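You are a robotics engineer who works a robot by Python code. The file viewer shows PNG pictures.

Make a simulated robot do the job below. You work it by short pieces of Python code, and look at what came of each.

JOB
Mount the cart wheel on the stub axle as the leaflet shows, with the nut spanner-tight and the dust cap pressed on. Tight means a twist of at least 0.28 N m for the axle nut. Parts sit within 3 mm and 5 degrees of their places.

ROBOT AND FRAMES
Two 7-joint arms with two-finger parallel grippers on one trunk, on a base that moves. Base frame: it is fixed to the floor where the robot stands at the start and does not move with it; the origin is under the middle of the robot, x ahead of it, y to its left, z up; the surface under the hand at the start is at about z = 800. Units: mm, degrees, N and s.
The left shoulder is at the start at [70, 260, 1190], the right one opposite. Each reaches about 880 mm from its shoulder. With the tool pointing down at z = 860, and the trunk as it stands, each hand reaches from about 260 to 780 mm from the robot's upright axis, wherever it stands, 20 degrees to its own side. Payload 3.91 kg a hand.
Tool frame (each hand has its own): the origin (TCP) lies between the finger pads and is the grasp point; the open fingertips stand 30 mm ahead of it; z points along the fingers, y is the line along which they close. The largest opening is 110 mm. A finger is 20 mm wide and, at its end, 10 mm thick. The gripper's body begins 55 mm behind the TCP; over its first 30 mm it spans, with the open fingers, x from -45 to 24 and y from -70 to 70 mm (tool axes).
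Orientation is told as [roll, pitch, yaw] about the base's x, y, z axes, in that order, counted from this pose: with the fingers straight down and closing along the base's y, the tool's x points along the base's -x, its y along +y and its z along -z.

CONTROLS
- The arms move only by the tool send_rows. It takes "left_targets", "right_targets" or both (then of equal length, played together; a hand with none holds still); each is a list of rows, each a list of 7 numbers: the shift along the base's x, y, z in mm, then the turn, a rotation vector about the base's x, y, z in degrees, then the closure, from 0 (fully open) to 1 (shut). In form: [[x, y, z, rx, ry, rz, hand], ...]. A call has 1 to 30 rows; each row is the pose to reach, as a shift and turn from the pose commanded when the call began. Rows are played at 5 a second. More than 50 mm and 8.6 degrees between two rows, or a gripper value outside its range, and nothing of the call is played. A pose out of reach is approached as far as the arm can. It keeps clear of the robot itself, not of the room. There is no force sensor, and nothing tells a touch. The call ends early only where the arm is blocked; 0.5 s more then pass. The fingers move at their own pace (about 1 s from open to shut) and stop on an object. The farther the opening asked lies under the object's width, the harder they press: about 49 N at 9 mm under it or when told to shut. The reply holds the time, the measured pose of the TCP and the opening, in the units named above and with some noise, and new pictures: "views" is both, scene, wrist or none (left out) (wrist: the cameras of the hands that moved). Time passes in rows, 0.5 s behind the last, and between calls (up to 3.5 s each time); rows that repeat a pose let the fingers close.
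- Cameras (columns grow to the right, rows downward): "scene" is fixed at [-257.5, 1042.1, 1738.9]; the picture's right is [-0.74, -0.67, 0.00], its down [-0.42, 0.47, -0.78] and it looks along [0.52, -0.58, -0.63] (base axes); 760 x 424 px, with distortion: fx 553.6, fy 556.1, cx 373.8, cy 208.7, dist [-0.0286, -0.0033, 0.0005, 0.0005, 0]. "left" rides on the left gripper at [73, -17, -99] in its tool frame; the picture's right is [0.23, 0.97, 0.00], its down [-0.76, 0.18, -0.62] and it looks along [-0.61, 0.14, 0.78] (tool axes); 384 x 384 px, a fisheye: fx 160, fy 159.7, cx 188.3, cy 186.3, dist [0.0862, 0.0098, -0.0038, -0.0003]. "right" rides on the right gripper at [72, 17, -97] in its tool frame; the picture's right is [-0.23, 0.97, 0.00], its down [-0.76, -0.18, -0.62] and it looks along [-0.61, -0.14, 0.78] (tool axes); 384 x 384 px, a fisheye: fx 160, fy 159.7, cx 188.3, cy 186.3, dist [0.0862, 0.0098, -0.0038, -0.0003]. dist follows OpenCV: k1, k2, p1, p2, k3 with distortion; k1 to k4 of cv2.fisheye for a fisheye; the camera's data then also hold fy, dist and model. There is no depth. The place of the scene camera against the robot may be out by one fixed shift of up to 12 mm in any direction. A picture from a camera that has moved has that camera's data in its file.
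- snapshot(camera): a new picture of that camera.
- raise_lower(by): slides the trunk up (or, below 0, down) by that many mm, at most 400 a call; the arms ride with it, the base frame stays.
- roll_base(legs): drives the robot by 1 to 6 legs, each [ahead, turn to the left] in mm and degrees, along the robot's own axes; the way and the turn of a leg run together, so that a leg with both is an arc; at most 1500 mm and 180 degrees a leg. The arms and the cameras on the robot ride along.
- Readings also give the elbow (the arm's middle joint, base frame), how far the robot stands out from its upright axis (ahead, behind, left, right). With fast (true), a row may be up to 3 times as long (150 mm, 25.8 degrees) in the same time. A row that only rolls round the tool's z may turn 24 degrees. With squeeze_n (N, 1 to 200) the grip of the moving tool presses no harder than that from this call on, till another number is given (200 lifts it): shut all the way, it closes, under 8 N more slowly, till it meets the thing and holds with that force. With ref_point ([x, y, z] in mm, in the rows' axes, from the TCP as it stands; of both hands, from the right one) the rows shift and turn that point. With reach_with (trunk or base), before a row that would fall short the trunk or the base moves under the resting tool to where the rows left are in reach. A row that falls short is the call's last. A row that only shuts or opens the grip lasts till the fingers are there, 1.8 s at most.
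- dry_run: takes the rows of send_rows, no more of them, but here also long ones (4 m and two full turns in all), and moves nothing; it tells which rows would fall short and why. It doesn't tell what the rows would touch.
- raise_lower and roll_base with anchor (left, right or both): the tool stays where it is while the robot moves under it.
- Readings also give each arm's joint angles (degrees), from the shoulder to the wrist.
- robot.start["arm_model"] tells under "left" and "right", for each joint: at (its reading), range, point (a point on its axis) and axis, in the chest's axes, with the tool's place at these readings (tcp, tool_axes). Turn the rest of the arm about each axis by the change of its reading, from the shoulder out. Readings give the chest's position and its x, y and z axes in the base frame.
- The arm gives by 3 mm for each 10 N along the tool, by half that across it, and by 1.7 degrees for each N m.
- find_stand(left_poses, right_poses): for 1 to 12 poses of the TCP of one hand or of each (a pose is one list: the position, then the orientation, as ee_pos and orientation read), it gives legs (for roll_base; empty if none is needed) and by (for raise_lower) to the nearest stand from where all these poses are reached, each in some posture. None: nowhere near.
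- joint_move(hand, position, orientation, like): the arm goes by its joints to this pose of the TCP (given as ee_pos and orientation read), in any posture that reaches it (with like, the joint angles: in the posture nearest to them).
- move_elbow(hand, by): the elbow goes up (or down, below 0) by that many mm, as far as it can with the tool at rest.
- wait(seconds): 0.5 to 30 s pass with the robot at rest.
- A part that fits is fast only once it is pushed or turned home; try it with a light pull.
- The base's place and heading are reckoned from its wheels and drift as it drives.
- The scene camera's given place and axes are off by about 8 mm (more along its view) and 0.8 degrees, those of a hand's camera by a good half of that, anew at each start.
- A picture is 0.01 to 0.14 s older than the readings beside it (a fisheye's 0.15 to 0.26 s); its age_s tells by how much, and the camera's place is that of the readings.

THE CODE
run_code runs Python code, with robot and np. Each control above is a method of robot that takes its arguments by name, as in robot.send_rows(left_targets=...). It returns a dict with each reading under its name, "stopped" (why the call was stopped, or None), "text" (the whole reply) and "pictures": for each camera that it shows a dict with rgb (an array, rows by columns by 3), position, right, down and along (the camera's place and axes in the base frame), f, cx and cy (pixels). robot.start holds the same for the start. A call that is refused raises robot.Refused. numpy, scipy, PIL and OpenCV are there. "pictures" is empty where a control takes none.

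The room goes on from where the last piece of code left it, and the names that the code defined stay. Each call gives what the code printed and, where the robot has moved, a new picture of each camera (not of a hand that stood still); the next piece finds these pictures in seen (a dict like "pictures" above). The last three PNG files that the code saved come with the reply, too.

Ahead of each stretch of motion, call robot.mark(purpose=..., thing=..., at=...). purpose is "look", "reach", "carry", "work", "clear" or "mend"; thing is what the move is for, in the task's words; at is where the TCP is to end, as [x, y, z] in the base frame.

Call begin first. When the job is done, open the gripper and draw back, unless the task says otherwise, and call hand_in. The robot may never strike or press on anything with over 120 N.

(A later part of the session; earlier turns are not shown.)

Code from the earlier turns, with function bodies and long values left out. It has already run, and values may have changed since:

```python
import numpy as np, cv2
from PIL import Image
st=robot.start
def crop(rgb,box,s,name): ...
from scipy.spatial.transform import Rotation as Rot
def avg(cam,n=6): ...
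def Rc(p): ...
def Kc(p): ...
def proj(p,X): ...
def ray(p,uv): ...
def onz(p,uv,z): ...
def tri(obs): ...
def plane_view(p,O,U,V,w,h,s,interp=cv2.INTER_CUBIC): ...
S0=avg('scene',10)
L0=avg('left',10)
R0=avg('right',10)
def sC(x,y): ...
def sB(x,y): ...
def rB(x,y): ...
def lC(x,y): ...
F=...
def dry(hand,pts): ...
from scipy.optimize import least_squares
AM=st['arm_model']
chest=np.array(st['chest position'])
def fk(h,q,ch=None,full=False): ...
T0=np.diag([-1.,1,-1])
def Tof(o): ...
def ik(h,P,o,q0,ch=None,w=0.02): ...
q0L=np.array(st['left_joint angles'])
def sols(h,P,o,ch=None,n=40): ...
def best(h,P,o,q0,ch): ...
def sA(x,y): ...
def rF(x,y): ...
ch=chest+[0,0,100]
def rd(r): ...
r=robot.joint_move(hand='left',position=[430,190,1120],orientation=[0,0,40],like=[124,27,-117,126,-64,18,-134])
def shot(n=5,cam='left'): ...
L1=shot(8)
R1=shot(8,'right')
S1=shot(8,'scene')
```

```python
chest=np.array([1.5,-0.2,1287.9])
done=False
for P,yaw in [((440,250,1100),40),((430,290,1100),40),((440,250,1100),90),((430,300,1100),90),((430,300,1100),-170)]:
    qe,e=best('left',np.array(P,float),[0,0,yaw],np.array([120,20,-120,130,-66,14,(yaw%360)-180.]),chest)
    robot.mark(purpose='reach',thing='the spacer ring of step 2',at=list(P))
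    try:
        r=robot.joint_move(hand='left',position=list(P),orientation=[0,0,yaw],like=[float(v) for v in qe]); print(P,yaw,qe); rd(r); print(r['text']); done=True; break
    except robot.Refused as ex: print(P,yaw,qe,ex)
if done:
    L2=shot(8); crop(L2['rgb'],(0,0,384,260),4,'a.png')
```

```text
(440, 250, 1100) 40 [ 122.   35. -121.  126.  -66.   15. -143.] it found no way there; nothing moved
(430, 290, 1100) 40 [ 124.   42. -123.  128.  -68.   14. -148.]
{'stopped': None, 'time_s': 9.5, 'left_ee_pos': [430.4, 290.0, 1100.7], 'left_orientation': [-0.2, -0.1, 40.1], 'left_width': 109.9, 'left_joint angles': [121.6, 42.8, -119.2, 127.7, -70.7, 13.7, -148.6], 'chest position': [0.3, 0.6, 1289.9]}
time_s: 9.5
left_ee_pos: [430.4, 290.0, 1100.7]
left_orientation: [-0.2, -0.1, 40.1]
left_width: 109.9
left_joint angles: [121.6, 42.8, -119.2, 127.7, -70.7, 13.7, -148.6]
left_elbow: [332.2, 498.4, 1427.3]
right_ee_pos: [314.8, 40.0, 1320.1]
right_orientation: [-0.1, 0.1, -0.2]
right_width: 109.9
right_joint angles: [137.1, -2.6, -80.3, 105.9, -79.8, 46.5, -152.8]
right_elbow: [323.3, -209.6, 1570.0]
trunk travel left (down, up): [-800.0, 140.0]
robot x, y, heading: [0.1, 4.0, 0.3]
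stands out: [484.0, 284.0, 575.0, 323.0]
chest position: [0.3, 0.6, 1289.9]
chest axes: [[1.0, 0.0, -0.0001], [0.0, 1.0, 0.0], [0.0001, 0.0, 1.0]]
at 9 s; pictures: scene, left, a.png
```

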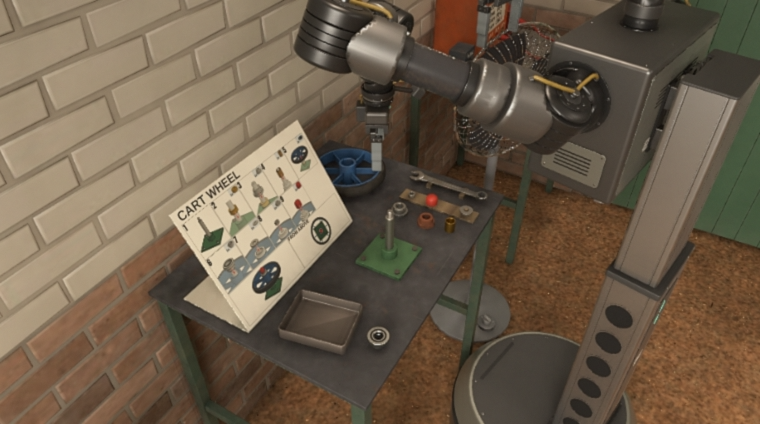

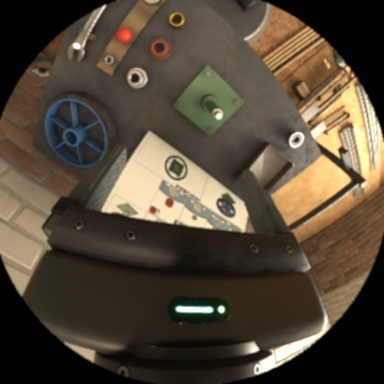

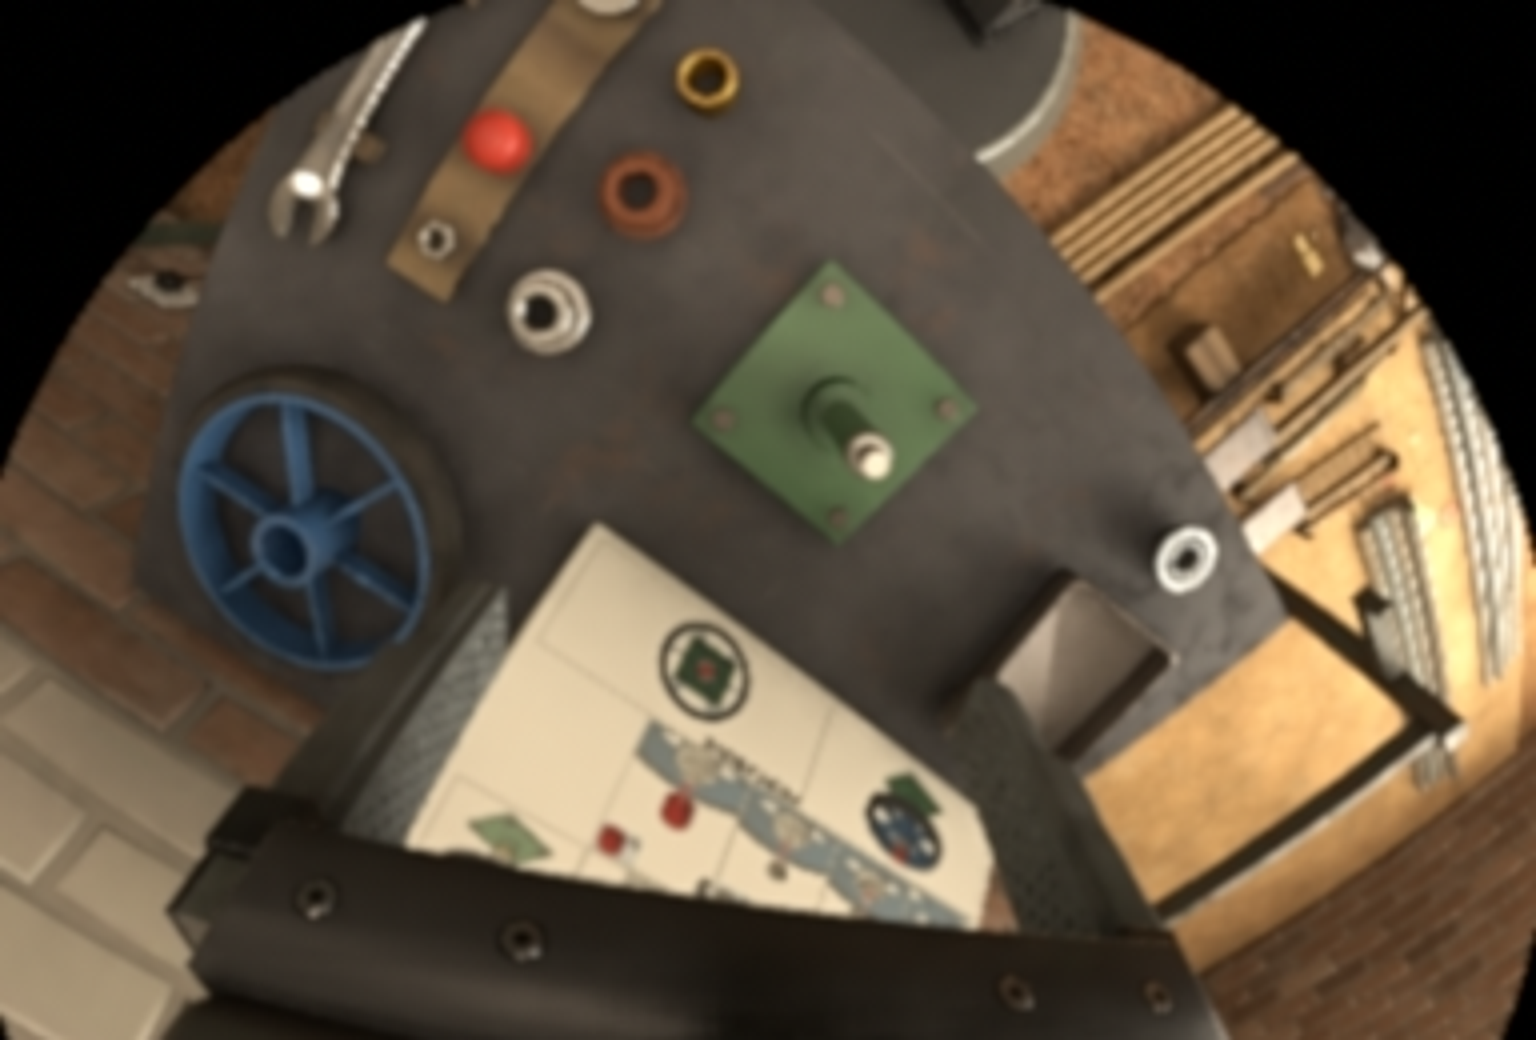

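```python
cmd={'p':np.array([430.,290,1100]),'yaw':40.,'g':0.0}
def G(w): return float(np.clip(1-w/110.,0,1))
def plan(wps,vmax=40,wmax=8.0,ease=True,rnd=25):
    # wps: list of (x,y,z,yaw,closure); returns absolute rows (x,y,z,yaw,g)
    W=np.array([np.r_[cmd['p'],cmd['yaw'],cmd['g']]]+[list(w) for w in wps],float)
    pts=[W[0]]
    for i in range(1,len(W)-1):
        a,b,c=W[i-1],W[i],W[i+1]; la=np.linalg.norm((b-a)[:3])+1e-9; lc=np.linalg.norm((c-b)[:3])+1e-9
        d=min(rnd,la*.45,lc*.45); p0=b+(a-b)*d/la; p1=b+(c-b)*d/lc
        for t in np.linspace(0,1,9): pts.append((1-t)**2*p0+2*t*(1-t)*b+t*t*p1)
    pts.append(W[-1]); pts=np.array(pts); D=np.diff(pts,axis=0)
    cost=np.maximum(np.linalg.norm(D[:,:3],axis=1)/vmax,np.abs(D[:,3])/wmax)+1e-6
    s=np.r_[0,np.cumsum(cost)]; T=s[-1]
    n=int(np.ceil(T))
    if ease and T>1:
        while True:
            v=np.minimum(1,np.minimum((np.arange(n)+1)*.45,(n-np.arange(n))*.34))
            if v.sum()>=T: break
            n+=1
    else: v=np.ones(max(n,1))
    u=np.cumsum(v)/v.sum()*T
    return np.array([[np.interp(x,s,pts[:,k]) for k in range(5)] for x in u])
def rel(A): return [[float(a[0]-cmd['p'][0]),float(a[1]-cmd['p'][1]),float(a[2]-cmd['p'][2]),0.,0.,float(a[3]-cmd['yaw']),float(np.clip(a[4],0,1))] for a in A]
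LOG=[]
def play(A,quiet=False,**kw):
    A=np.array(A,float)
    for i in range(0,len(A),30):
        B=A[i:i+30]; r=robot.send_rows(left_targets=rel(B),**kw)
        cmd['p']=B[-1,:3].copy(); cmd['yaw']=B[-1,3]; cmd['g']=B[-1,4]
        LOG.append((B[-1].copy(),{k:v for k,v in r.items() if k!='pictures'}))
        extra=[l for l in r['text'].split('\n') if not l.startswith(('time_s','left_','right_','trunk travel','robot x','stands out','chest'))]
        if not quiet or r['stopped'] or extra: print('cmd',B[-1].round(2),'| got',r['left_ee_pos'],r['left_orientation'],'w',r['left_width'],'q',r['left_joint angles'],'ch',r['chest position'][2],r['stopped'],extra)
        if r['stopped'] or any('short' in e for e in extra): raise RuntimeError('stopped: '+r['text'])
    return r
def go(*wps,vmax=40,wmax=8.0,rnd=25,ease=True,**kw): return play(plan(wps,vmax,wmax,ease,rnd),**kw)
def dry(*wps): return robot.dry_run(left_targets=rel(wps))['text']
for nm,p in dict(cone=(395,145,840),washer=(338,51,850),wheel=(656,137,880),brgA=(475,157,840),nut=(490,87,845)).items():
    print(nm,dry((430,270,1020,60,0),(p[0],p[1],950,100,0),p+(100,0),(p[0],p[1],1000,100,0),(383,300,1030,100,0),(383,300,860,100,0)))
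print('brgB',dry((383,300,1000,100,0),(300,420,950,100,0),(231,507,900,100,0),(231,507,835,100,0),(231,507,900,100,0),(300,420,990,100,0),(383,300,1000,100,0)))
print(plan([(420,230,1000,70,.3),(395,145,900,100,.4)]))
```

```text
cone every row is in reach
washer left hand would fall short: row 4, 5, 6 (row 4: the arm would meet the other arm; short by 11.0 mm and 0.0 degrees; another posture of the arm reaches the last pose; with reach_with the robot looks for a place from which the rows are in reach)
wheel every row is in reach
brgA every row is in reach
nut every row is in reach
brgB every row is in reach
[[ 428.9  283.5 1089.2   43.2    0. ]
 [ 426.8  270.6 1067.7   49.7    0.1]
 [ 424.4  256.3 1043.8   56.8    0.2]
 [ 422.   242.  1020.    64.     0.2]
 [ 418.5  225.9  996.1   71.2    0.3]
 [ 413.   206.3  972.2   78.4    0.3]
 [ 407.1  186.   948.3   85.5    0.4]
 [ 401.1  165.7  924.4   92.7    0.4]
 [ 397.   151.9  908.1   97.6    0.4]
 [ 395.   145.   900.   100.     0.4]]
at 9 s; pictures: scene
```

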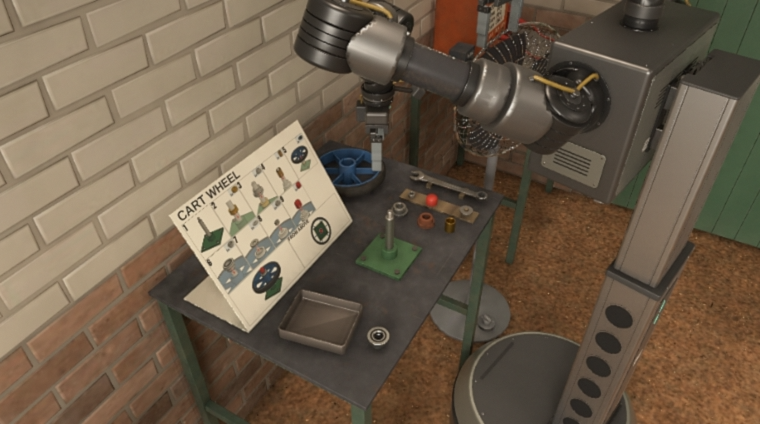

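```python
robot.mark(purpose='reach',thing='the spacer ring of step 2',at=[395,145,900])
r=go((418,220,1000,72,.25),(395,145,900,100,G(68)))
L3=shot(8); crop(L3['rgb'],(0,0,384,260),4,'a.png')
S3=shot(8,'scene')
```

```text
cmd [395.  145.  900.  100.    0.4] | got [394.9, 146.7, 898.4] [0.2, 0.3, 100.0] w 68.2 q [90.7, 17.4, -120.9, 119.4, -62.1, -13.9, -71.7] ch 1287.8 None ["left joints allow a turn about the tool's z of: [100.0, -240.0]"]
at 12 s; pictures: scene, left, a.png
```

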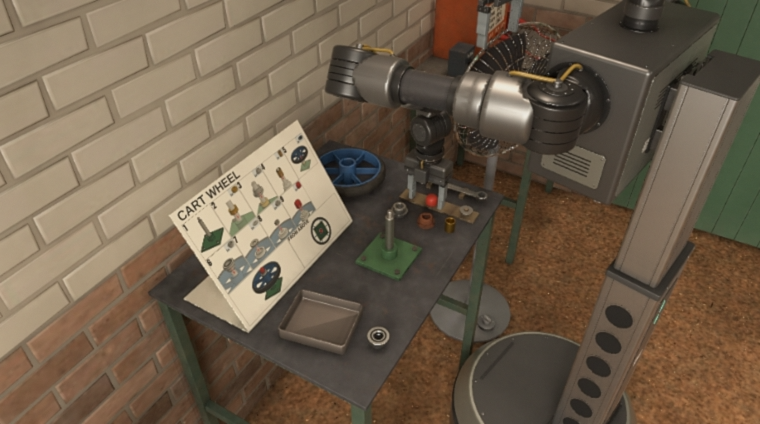

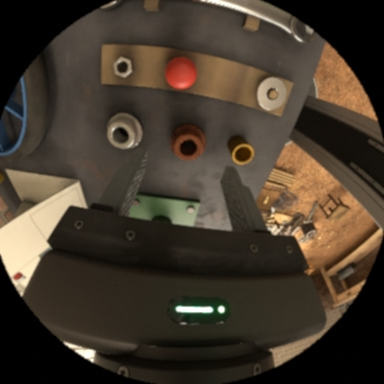

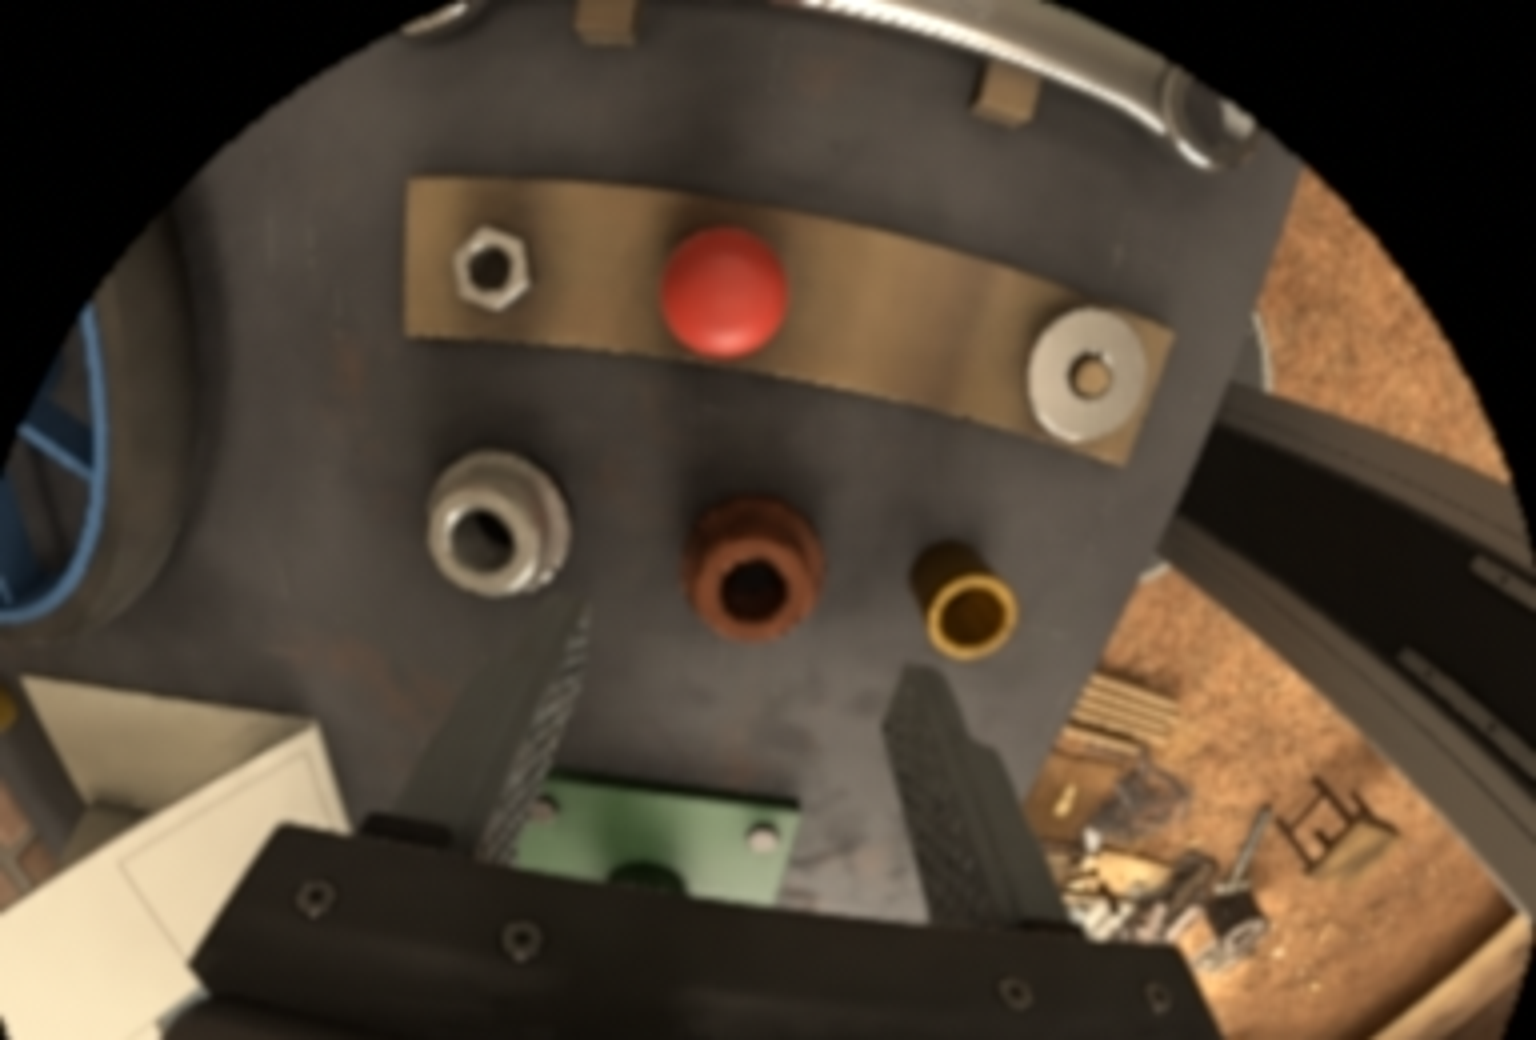

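```python
crop(L3['rgb'],(0,140,100,250),10,'a.png')
for uv in [(0,176.5),(3,177),(5.3,169),(78.5,180)]: print(uv,onz(L3,uv,803),onz(L3,uv,812))
print('wall',onz(L3,(0,190),800),onz(L3,(19,210),800), 'table corner', onz(L2,(133/4,585/4),800),onz(S1,(270+298/5,10+650/5),800), onz(S1,sA(358,705),800),onz(L2,(310/4,705/4),800))
im=plane_view(L3,[850,500,803],[0,-1,0],[-1,0,0],500,400,2); Image.fromarray(im).save('b.png')
```

```text
(0, 176.5) [757.7 356.  803. ] [742.3 343.2 812. ]
(3, 177) [746.1 353.  803. ] [731.2 340.3 812. ]
(5.3, 169) [726.6 323.6 803. ] [712.7 312.2 812. ]
(78.5, 180) [539.3 278.5 803. ] [534.  269.1 812. ]
wall [787.7 414.3 800. ] [740.6 468.2 800. ] table corner [890.3  32.7 800. ] [860.7   6.9 800. ] [700.6 745.2 800. ] [853.5 220.6 800. ]
at 12 s; pictures: a.png, b.png
```

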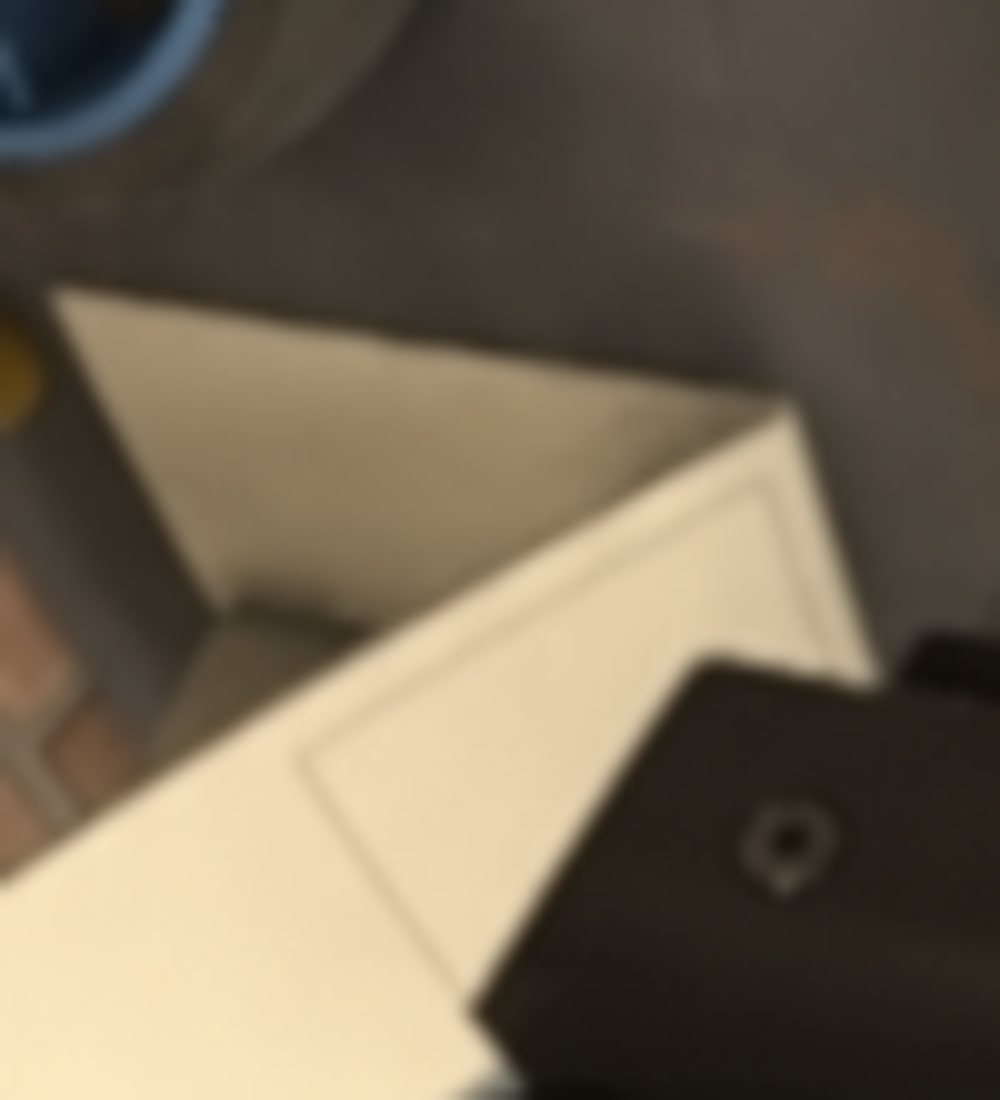

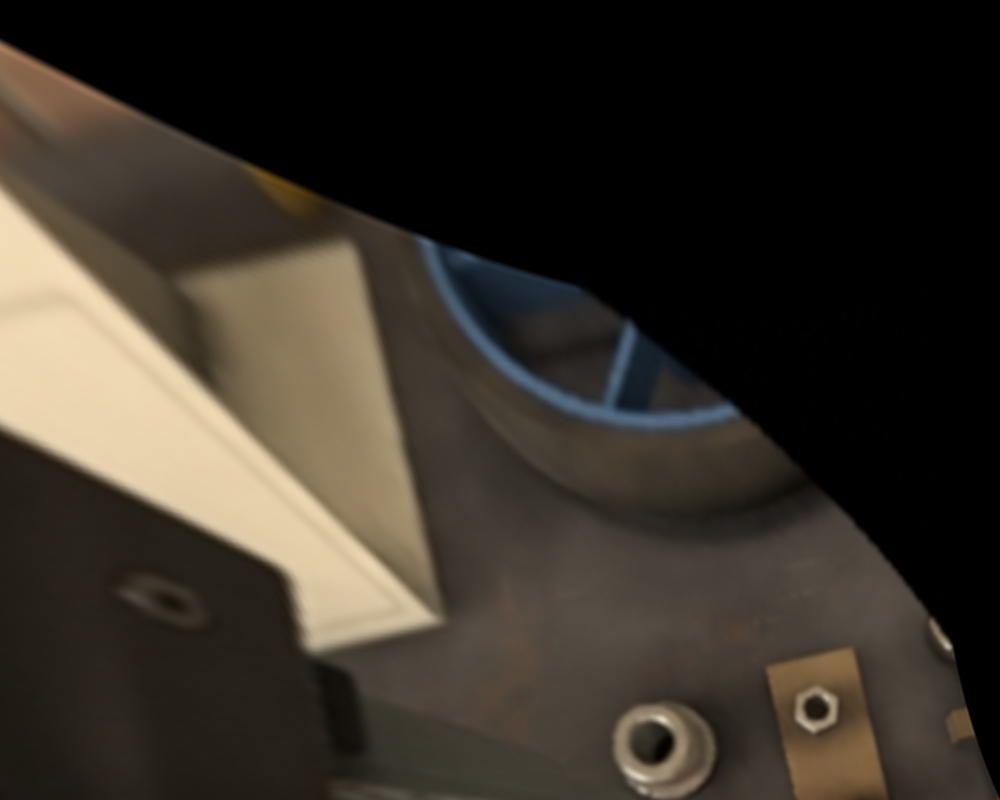

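```python
def gridcrop(p,box,s,name,marks=None,gam=1.0):
    from PIL import ImageDraw
    rgb=(255*(p['rgb']/255.)**gam).astype(np.uint8)
    im=Image.fromarray(rgb).crop(box); im=im.resize((int(im.width*s),int(im.height*s)),Image.BICUBIC); d=ImageDraw.Draw(im)
    for x in range((box[0]//10+1)*10,box[2],10):
        X=(x+.5-box[0])*s; d.line([X,0,X,8],fill='yellow'); d.text((X-8,9),str(x),fill='yellow')
    for y in range((box[1]//10+1)*10,box[3],10):
        Y=(y+.5-box[1])*s; d.line([0,Y,8,Y],fill='yellow'); d.text((10,Y-5),str(y),fill='yellow')
    for m in marks or []:
        for u,v in np.atleast_2d(m):
            X=(u+.5-box[0])*s;Y=(v+.5-box[1])*s; d.ellipse([X-1.2,Y-1.2,X+1.2,Y+1.2],fill=(0,255,0))
    im.save(name)
def l4(x,y): return (x/4-.5,y/4-.5)
def l1(x,y): return (40+x/6-.5,40+y/6-.5)
def r1(x,y): return (30+x/5-.5,70+y/5-.5)
def s1(x,y): return (270+x/5-.5,10+y/5-.5)
OBS={k:{'S':v[0],'R0':v[1],'L0':v[2]} for k,v in F.items()}
for k,v in dict(sleeve_top=(340,168),cone_top=(380,281),brgA_top=(400,418),washer=(231,169),nut=(295,431),cap=(273,335),ring=(116,177),jaw=(202,490),brgB_top=(1107,87),bolt1=(567,210),bolt2=(735,198),bolt4=(584,375),pl1=(542,187),pl2=(764,169),pl4=(565,402),leafBR=(575,539),leafBL=(1250,540),strip1=(273,109),strip2=(345,467)).items(): OBS[k]['L1']=l1(*v)
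for k,v in dict(sleeve_top=(708,79),cone_top=(638,190),brgA_top=(538,313),nut=(435,239),cap=(498,142),brgB_top=(1186,559),bolt1=(833,293),bolt2=(947,409),bolt4=(723,418),pl1=(831,257),pl2=(980,408),pl4=(691,421),leafBR=(598,521),strip2=(447,303),axle_tip=(874,462)).items(): OBS[k]['L2']=l4(*v)
for k,v in dict(sleeve_top=(972,616),cone_top=(753,590),brgA_top=(483,539),washer=(1089,374),nut=(490,267),cap=(725,293),bolt1=(762,838),bolt4=(541,808),pl1=(799,805),leafBR=(316,721),strip1=(1124,466),strip2=(405,335)).items(): OBS[k]['L3']=l4(*v)
for k,v in dict(sleeve_top=(922,141),cone_top=(962,215),brgA_top=(991,310),washer=(817,163),nut=(903,339),cap=(876,277),ring=(711,197),jaw=(827,413),bolt1=(1088,127),bolt2=(1199,90),bolt4=(1119,240),pl1=(1066,116),pl2=(1212,64),pl4=(1109,263),leafBR=(1121,354),strip1=(830,113),strip2=(937,361)).items(): OBS[k]['R1']=r1(*v)
OBS['hub']={'S':s1(387,760),'R0':rB(511,928),'R1':r1(1004,549),'L2':l4(283,548)}
OBS['leafTR']={'S':s1(135,548),'L1':l1(497,1016)}
OBS['tabFR']={'S':s1(1170,932),'R1':r1(620,178),'L1':l1(53,127)}
OBS['tabBR']={'S':s1(298,650),'R1':r1(903,680),'L2':l4(133,585)}
OBS['tabFL']={'S':sA(880,982),'L1':l1(1358,28),'L2':l4(1290,620)}
OBS['strip3']={'S':sC(372,287),'L3':l4(409,179),'L2':l4(386,262),'R0':rB(362,703),'L1':l1(280,480)}
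OBS['strip4']={'S':sC(1092,535),'L3':l4(1175,331),'R0':rB(205,372),'L1':l1(205,125)}
OBS['pl3']={'S':sB(277,657),'L0':lC(724,453),'L1':l1(772,388),'L2':l4(838,548)}
OBS['bolt3']={'S':sB(317,641),'L0':lC(696,431),'L1':l1(743,367),'L2':l4(839,518)}
OBS['fan']={'S':(440+572/7,10+610/7),'R0':rF(345,712),'R1':r1(352,452)}
V={'S':S0,'R0':R0,'R1':R1,'L0':L0,'L1':L1,'L2':L2,'L3':L3}
def corr(p,c):
    q=dict(p); M=Rc(p); q['position']=p['position']+M.T@c[:3]; M2=Rot.from_rotvec(np.radians(c[3:6])).as_matrix()@M
    q['right'],q['down'],q['along']=M2; return q
names=list(OBS)
X0=np.array([tri([(V[v],uv) for v,uv in OBS[k].items()])[0] for k in names])
def unpack(x): return {'S':x[:6],'L':x[6:12],'R':x[12:18]},x[18:].reshape(-1,3)
def res(x):
    c,X=unpack(x); VV={v:corr(p,c[v[0]]) for v,p in V.items()}; out=[]
    for k,Xk in zip(names,X):
        for v,uv in OBS[k].items(): out+=list((proj(VV[v],Xk)-uv)/0.4)
    return np.r_[out,c['S']/[10,10,12,.6,.6,.6],c['L']/[3,3,4,.4,.4,.4],c['R']/[3,3,4,.4,.4,.4]]
s=least_squares(res,np.r_[np.zeros(18),X0.ravel()],loss='soft_l1'); CAL,X=unpack(s.x); PT=dict(zip(names,X))
np.set_printoptions(precision=2); print(CAL,np.std(s.fun)*.4)
np.set_printoptions(precision=1)
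for k in names: print(k,PT[k])
```

```text
{'S': array([3.93, 0.95, 1.38, 0.25, 0.97, 0.42]), 'L': array([-0.34, -2.65,  3.52, -0.5 , -0.36, -0.38]), 'R': array([-1.9 ,  1.34, -9.41,  0.  , -0.02,  0.38])} 0.2926746326001936
sleeve_top [332.1 124.6 828.9]
cone_top [392.4 146.3 820.6]
brgA_top [472.  159.8 819.8]
washer [335.1  49.5 817.9]
nut [489.   87.9 814.2]
cap [430.1  74.9 814.9]
ring [340.6 -31.5 818.3]
jaw [535.7  14.8 815.3]
brgB_top [225.8 510.3 822.7]
axle_tip [379.8 303.6 943.2]
axle_sh [378.8 305.5 924.7]
bolt1 [344.4 249.4 810.7]
bolt2 [324.5 339.  811.3]
bolt4 [433.7 269.3 809.8]
pl1 [334.2 232.8 804.4]
pl2 [307.5 350.1 810.5]
pl4 [450.5 260.  808.3]
leafBR [536.9 271.1 801. ]
leafBL [442.6 681.  803.7]
strip1 [301.3  65.2 802.8]
strip2 [513.1 113.4 803.7]
hub [679.7 143.1 856.4]
leafTR [ 684.8  304.1 1059.9]
tabFR [ 310.8 -100.8  790. ]
tabBR [877.9  31.8 795.5]
tabFL [140.5 636.4 797. ]
strip3 [521.4  71.5 805.8]
strip4 [311.2  22.1 804.2]
pl3 [424.3 376.2 805.7]
bolt3 [413.7 358.9 811. ]
fan [ 398.8 -279.5  993.6]
at 12 s; pictures: none, as the robot has not moved
```

```python
C=lambda p,k='L': corr(p,CAL[k])
a13=np.radians(13.); U=np.array([np.cos(a13),np.sin(a13),0]); Vv=np.array([-np.sin(a13),np.cos(a13),0]); Z=np.array([0,0,1.])
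def uvz(u,v,z): return u*U+v*Vv+z*Z
def touv(X): return np.array([X@U,X@Vv,X[2]])
def hp(im):
    g=cv2.cvtColor(im,cv2.COLOR_RGB2GRAY).astype(np.float32); return cv2.GaussianBlur(g,(0,0),3)-cv2.GaussianBlur(g,(0,0),12)
sc=[]
for u in range(840,1040,8):
    O=uvz(u,120,1020); a=hp(plane_view(C(S1,'S'),O,-Vv,-Z,200,170,1)); b=hp(plane_view(C(L2),O,-Vv,-Z,200,170,1))
    sc.append((u,round(float(np.corrcoef(a.ravel(),b.ravel())[0,1]),2)))
print(sc)
ub=max(sc,key=lambda t:t[1])[0]
O=uvz(ub,400,1250); Image.fromarray(np.hstack([plane_view(C(S1,'S'),O,-Vv,-Z,700,550,1),plane_view(C(L2),O,-Vv,-Z,700,550,1)])).save('a.png')
q3=np.array(LOG[-1][1]['left_joint angles']); p,t,pts=fk('left',q3,np.array(LOG[-1][1]['chest position']),True)
print(p,pts); Sc=C(S3,'S'); print('mm/px',[(round(((x-Sc['position'])@Sc['along'])/555,2)) for x in pts])
gridcrop(S3,(310,30,610,220),5,'b.png',[proj(Sc,pts),proj(Sc,p)])
p,t,pts=fk('left',q0L,np.array(st['chest position']),True);print('mm/px',[(round(((x-Sc['position'])@Sc['along'])/555,2)) for x in pts])
box=np.array([[x,y,z] for x in (-45,24) for y in (-70,70) for z in (-55,-85)])@t.T+p
gridcrop(S0,(290,0,480,180),7,'c.png',[proj(Sc,pts),proj(Sc,p),proj(Sc,box),proj(Sc,C(L0)['position'])],gam=.7)
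```

```text
[(840, 0.03), (848, 0.03), (856, 0.02), (864, 0.05), (872, 0.09), (880, 0.09), (888, 0.03), (896, -0.03), (904, -0.05), (912, -0.0), (920, 0.02), (928, -0.02), (936, -0.08), (944, -0.1), (952, -0.08), (960, -0.03), (968, 0.05), (976, 0.07), (984, 0.06), (992, 0.05), (1000, 0.03), (1008, -0.01), (1016, -0.06), (1024, -0.06), (1032, -0.05)]
[396.1 146.  899.3] [[  71.1  188.1 1287.9]
 [  71.1  260.5 1287.9]
 [ 179.5  294.5 1289.2]
 [ 440.3  348.3 1276.5]
 [ 414.6  144.4 1164.6]
 [ 396.1  146.7 1089.3]
 [ 396.1  146.6 1034.3]]
mm/px [np.float64(1.7), np.float64(1.62), np.float64(1.69), np.float64(1.9), np.float64(2.21), np.float64(2.27), np.float64(2.34)]
mm/px [np.float64(1.8), np.float64(1.73), np.float64(1.57), np.float64(1.24), np.float64(1.59), np.float64(1.65), np.float64(1.71)]
at 12 s; pictures: a.png, b.png, c.png
```

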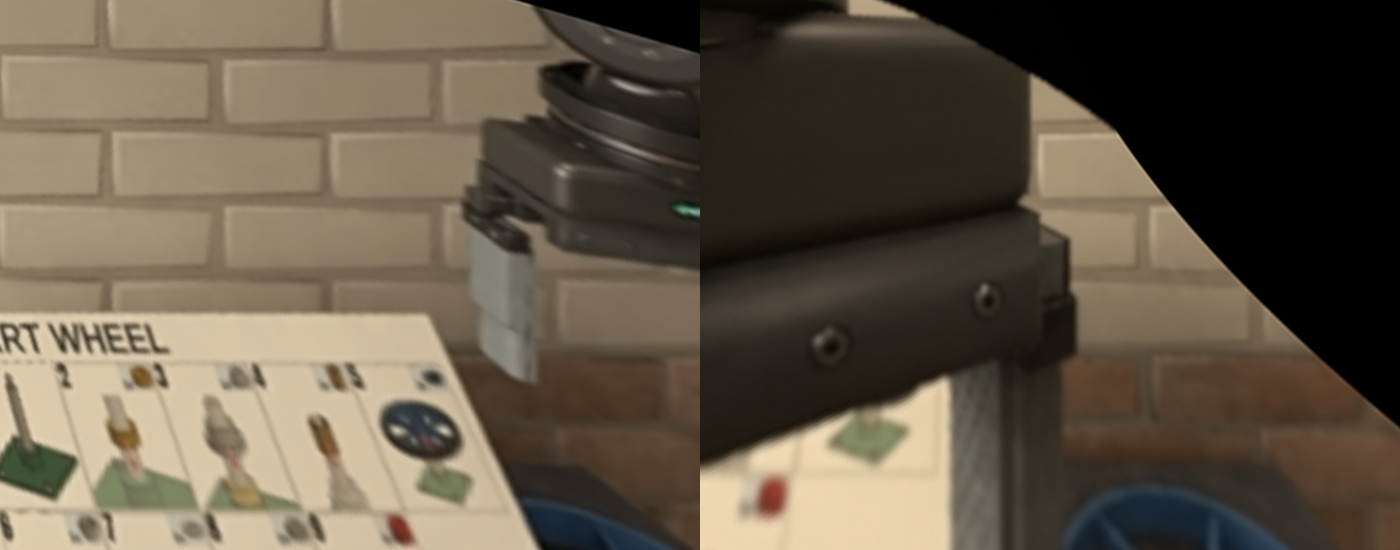

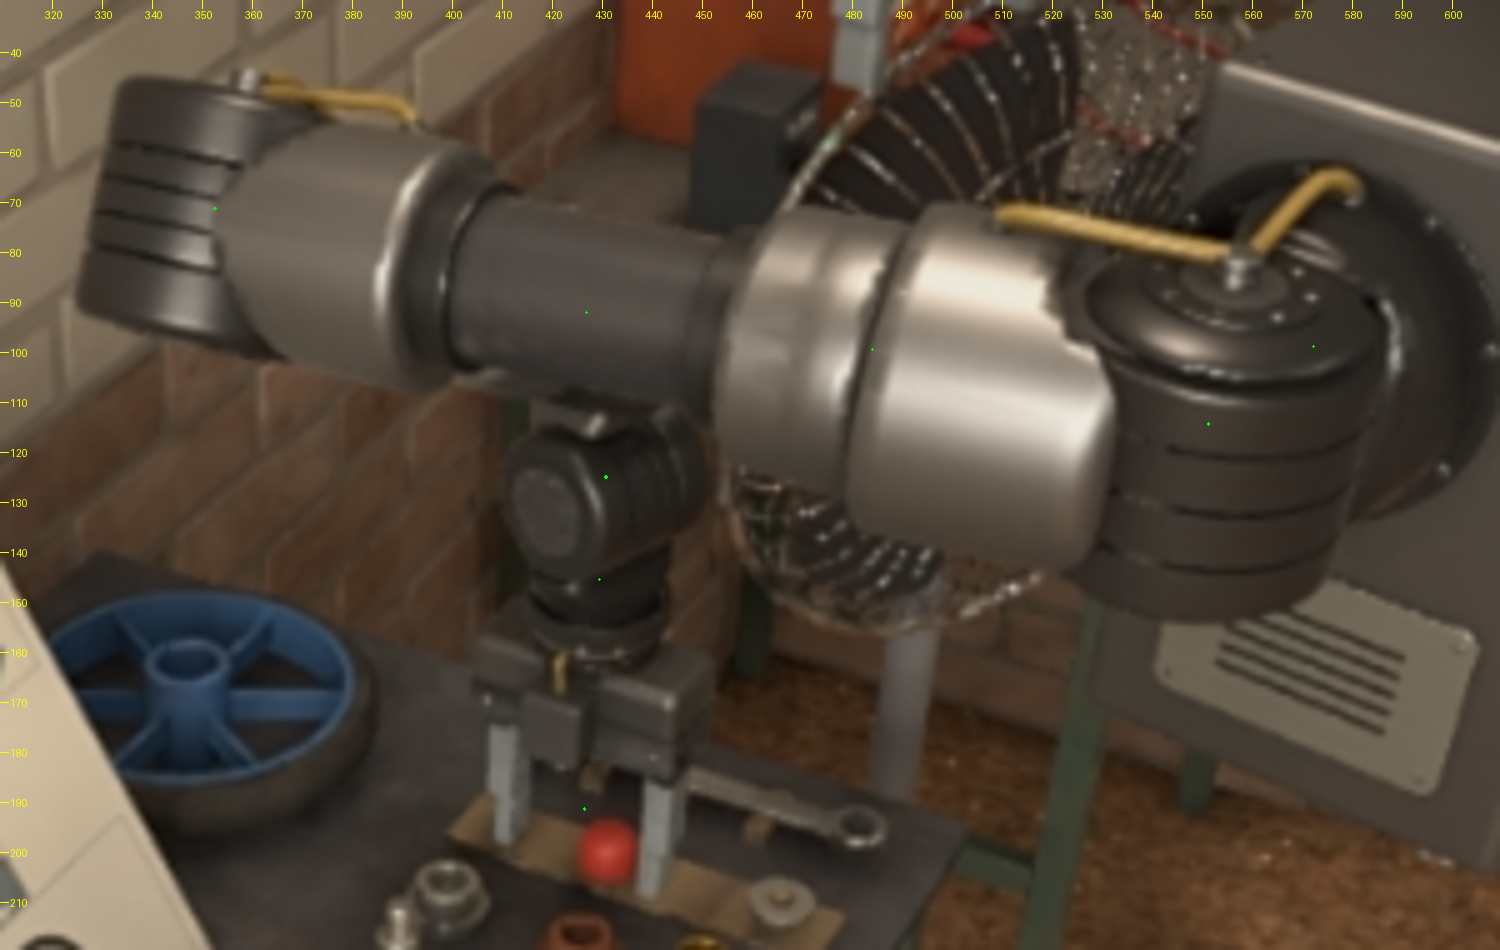

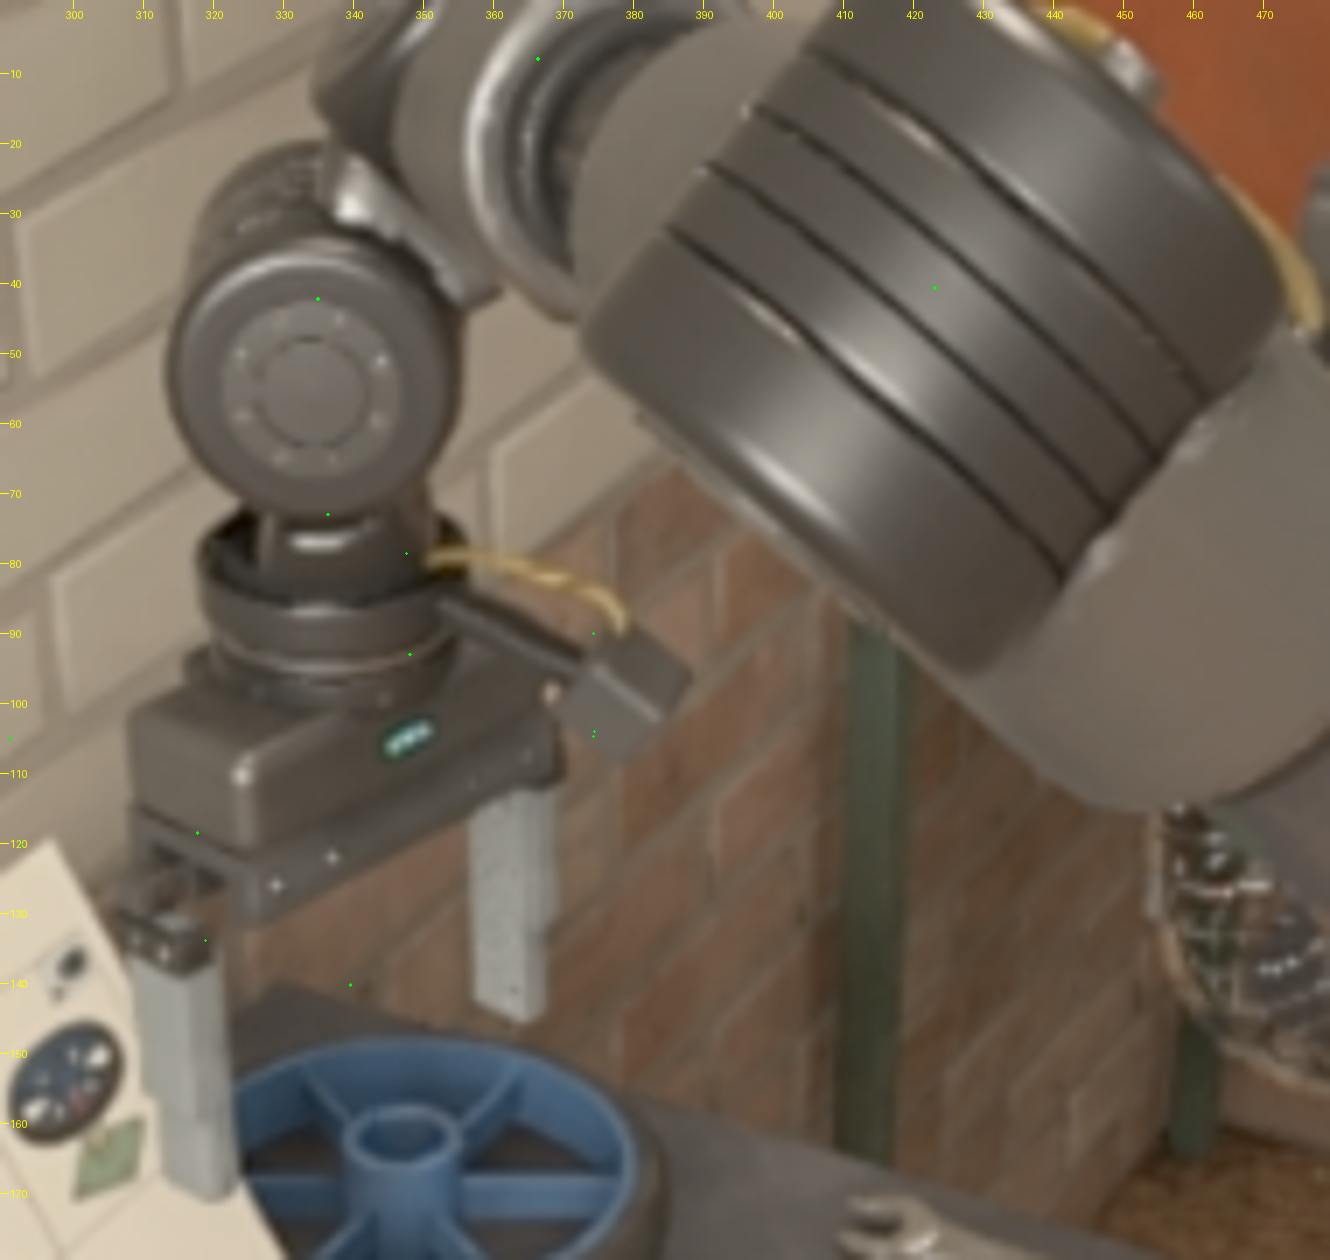

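```python
def seg(a,b,r,n): return [np.r_[a+(b-a)*t,r] for t in np.linspace(0,1,n)]
def handpts(w=55):
    S=[]
    for x in (-35,14):
        for y in np.linspace(-56,56,5):
            for z in (-63,-85,-100): S.append([x,y,z,10])
    for sgn in (-1,1):
        for z in (-45,-25,-5): S.append([0,sgn*(w/2+7),z,11])
        for x in (-7,7): S.append([x,sgn*(w/2+5),26,4])
    S+= [[0,0,-130,36],[0,0,-155,30],[82,-19,-111,24],[55,-12,-125,14]]
    return np.array(S,float)
def axes_now(h,q):
    m=AM[h]; R=np.eye(3); out=[]
    for i in range(7):
        a=np.array(m['axis'][i]);a=a/np.linalg.norm(a); out.append(R@a); R=R@Rot.from_rotvec(a*np.radians(q[i]-m['at'][i])).as_matrix()
    return np.array(out)
def armspheres(q,ch,psi=0,w=55):
    p,t,pts=fk('left',q,ch,True); ax=axes_now('left',q); H=handpts(w)
    S=[np.r_[p+t@h[:3],h[3]] for h in H]
    S+=seg(pts[5]-ax[5]*22,pts[5]+ax[5]*22,38,3)+seg(pts[5],pts[4],38,3)+seg(pts[4]-ax[4]*15,pts[4]+ax[4]*15,42,2)+seg(pts[4],pts[3],46,8)+[np.r_[pts[3],68]]+seg(pts[3],pts[2],55,6)
    S=np.array(S); S[:,:3]=S[:,:3]@Rot.from_euler('z',psi,degrees=True).as_matrix().T
    return S
WALL=876;
def clear(S):
    u=S[:,:3]@U; v=S[:,:3]@Vv; z=S[:,2]; r=S[:,3]
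    def slab(a,b,v0,v1):
        a=np.array(a,float);b=np.array(b,float);d=b-a;t=np.clip(((u-a[0])*d[0]+(z-a[1])*d[1])/(d@d),0,1)
        return np.sqrt((u-a[0]-t*d[0])**2+(z-a[1]-t*d[1])**2+(v-np.clip(v,v0,v1))**2)-3
    rr=np.hypot(u-694,v+14)
    D={'leaf':slab((584,800),(736,1060),141,563),'strut':slab((775,800),(700,995),225,480),'wall':WALL-u,
       'wheel':np.hypot(np.maximum(rr-104,0),np.maximum(z-858,0))}
    return {k:round(float((d-r).min()),0) for k,d in D.items()}
def Ttilt(az,tilt,flip=False):
    # tool leaning so that fingers point toward azimuth az; camera side up (flip: camera side down)
    if not flip: return Rot.from_euler('z',az+180,degrees=True).as_matrix()@Rot.from_euler('y',tilt,degrees=True).as_matrix()@T0
    return Rot.from_euler('z',az,degrees=True).as_matrix()@Rot.from_euler('y',-tilt,degrees=True).as_matrix()@T0
print(Ttilt(0,30).round(2))
rg=np.array(AM['left']['range']);mid=rg.mean(1);hw=(rg[:,1]-rg[:,0])/2
def ikT(P,T,q0,ch,psi=0,j5=None):
    Rz=Rot.from_euler('z',-psi,degrees=True).as_matrix(); P=Rz@P; T=Rz@T
    def f(q):
        p,t=fk('left',q,ch); return np.r_[p-P,np.degrees(Rot.from_matrix(t@T.T).as_rotvec())*5,0.5*((q-mid)/hw)**5]
    s=least_squares(f,np.clip(q0,rg[:,0]+.1,rg[:,1]-.1),bounds=(rg[:,0],rg[:,1]),max_nfev=60); return s.x,np.linalg.norm(s.fun[:6])
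ring=uvz(810,170,806)
for psi,dz in [(0,100),(0,0),(0,-80),(-25,100),(-25,0)]:
    print('psi',psi,'dz',dz)
    for az,tilt in [(60,25),(60,40),(75,30),(75,45),(90,40),(50,50)]:
        T=Ttilt(az,tilt); P=ring-T[:,2]*20+[0,0,2]; ch=np.array([0,0,1190.+dz])
        q,e=ikT(P,T,np.array([95,2,-121,60,-50,23,60.]),ch,psi)
        print('  ',az,tilt,q.round(0),round(e,1),clear(armspheres(q,ch,psi)) if e<2 else '')
```

```text
[[ 0.9 -0.   0.5]
 [-0.  -1.  -0. ]
 [ 0.5  0.  -0.9]]
psi 0 dz 100
   60 25 [  72.    0. -147.   14.  -48.   19.   10.] 30.0 
   60 40 [  69.   -4. -147.   12.  -52.    3.   11.] 26.9 
   75 30 [  72.   -2. -147.   14.  -55.   15.   23.] 52.3 
   75 45 [  69.   -6. -147.   12.  -60.    1.   22.] 62.7 
   90 40 [  72.   -4. -147.   14.  -64.   10.   34.] 89.7 
   50 50 [ 63.   7. -93.  22. -35. -48. -38.] 0.0 {'leaf': 8.0, 'strut': 26.0, 'wall': 35.0, 'wheel': -10.0}
psi 0 dz 0
   60 25 [  82.   -0. -147.   16.  -58.   24.    5.] 6.9 
   60 40 [  79.   -4. -143.   15.  -62.    4.    6.] 0.0 {'leaf': 15.0, 'strut': 25.0, 'wall': 32.0, 'wheel': 8.0}
   75 30 [  81.   -2. -147.   16.  -64.   20.   18.] 29.3 
   75 45 [  78.   -7. -147.   13.  -69.    5.   18.] 35.5 
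   90 40 [  80.   -5. -147.   15.  -72.   13.   29.] 66.0 
   50 50 [  79.   11. -112.   43.  -62.  -40.   -4.] 0.0 {'leaf': 10.0, 'strut': 26.0, 'wall': 35.0, 'wheel': -10.0}
psi 0 dz -80
   60 25 [  91.    1. -142.   20.  -66.   23.   -0.] 0.0 {'leaf': -5.0, 'strut': 22.0, 'wall': 30.0, 'wheel': 35.0}
   60 40 [  89.    6. -116.   32.  -74.  -19.   -1.] 0.0 {'leaf': 16.0, 'strut': 25.0, 'wall': 32.0, 'wheel': 8.0}
   75 30 [  89.   -2. -147.   18.  -71.   23.   14.] 19.6 
   75 45 [  85.   -7. -147.   14.  -75.    8.   15.] 22.0 
   90 40 [  87.   -6. -147.   17.  -79.   15.   25.] 54.9 
   50 50 [  90.   13. -116.   53.  -71.  -35.    4.] 0.0 {'leaf': 9.0, 'strut': 26.0, 'wall': 35.0, 'wheel': -10.0}
psi -25 dz 100
   60 25 [  71.   48. -107.   54.  -60.  -18.    5.] 0.0 {'leaf': -5.0, 'strut': 22.0, 'wall': 30.0, 'wheel': 35.0}
   60 40 [  71.   43. -114.   57.  -62.  -32.   17.] 0.0 {'leaf': 14.0, 'strut': 25.0, 'wall': 32.0, 'wheel': 8.0}
   75 30 [  72.   39. -114.   41.  -65.  -13.   20.] 0.0 {'leaf': 23.0, 'strut': 27.0, 'wall': 20.0, 'wheel': 29.0}
   75 45 [  68.   31. -112.   32.  -70.  -26.   22.] 0.0 {'leaf': 55.0, 'strut': 27.0, 'wall': 29.0, 'wheel': 1.0}
   90 40 [  67.   21. -147.   15.  -67.   18.   38.] 12.3 
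   50 50 [  70.   45. -117.   65.  -58.  -47.   15.] 0.0 {'leaf': 8.0, 'strut': 26.0, 'wall': 35.0, 'wheel': -10.0}
psi -25 dz 0
   60 25 [  89.   54. -116.   69.  -69.  -16.   13.] 0.0 {'leaf': -7.0, 'strut': 22.0, 'wall': 30.0, 'wheel': 35.0}
   60 40 [  88.   48. -122.   73.  -73.  -29.   25.] 0.0 {'leaf': 13.0, 'strut': 25.0, 'wall': 32.0, 'wheel': 8.0}
   75 30 [  89.   45. -124.   60.  -73.  -10.   29.] 0.0 {'leaf': 19.0, 'strut': 27.0, 'wall': 20.0, 'wheel': 29.0}
   75 45 [  87.   37. -131.   57.  -78.  -17.   38.] 0.0 {'leaf': 54.0, 'strut': 27.0, 'wall': 29.0, 'wheel': 1.0}
   90 40 [  83.   30. -133.   36.  -80.   -0.   36.] 0.0 {'leaf': 67.0, 'strut': 33.0, 'wall': 11.0, 'wheel': 1.0}
   50 50 [  84.   50. -120.   80.  -74.  -45.   24.] 0.0 {'leaf': 7.0, 'strut': 26.0, 'wall': 35.0, 'wheel': -10.0}
at 12 s; pictures: none, as the robot has not moved
```

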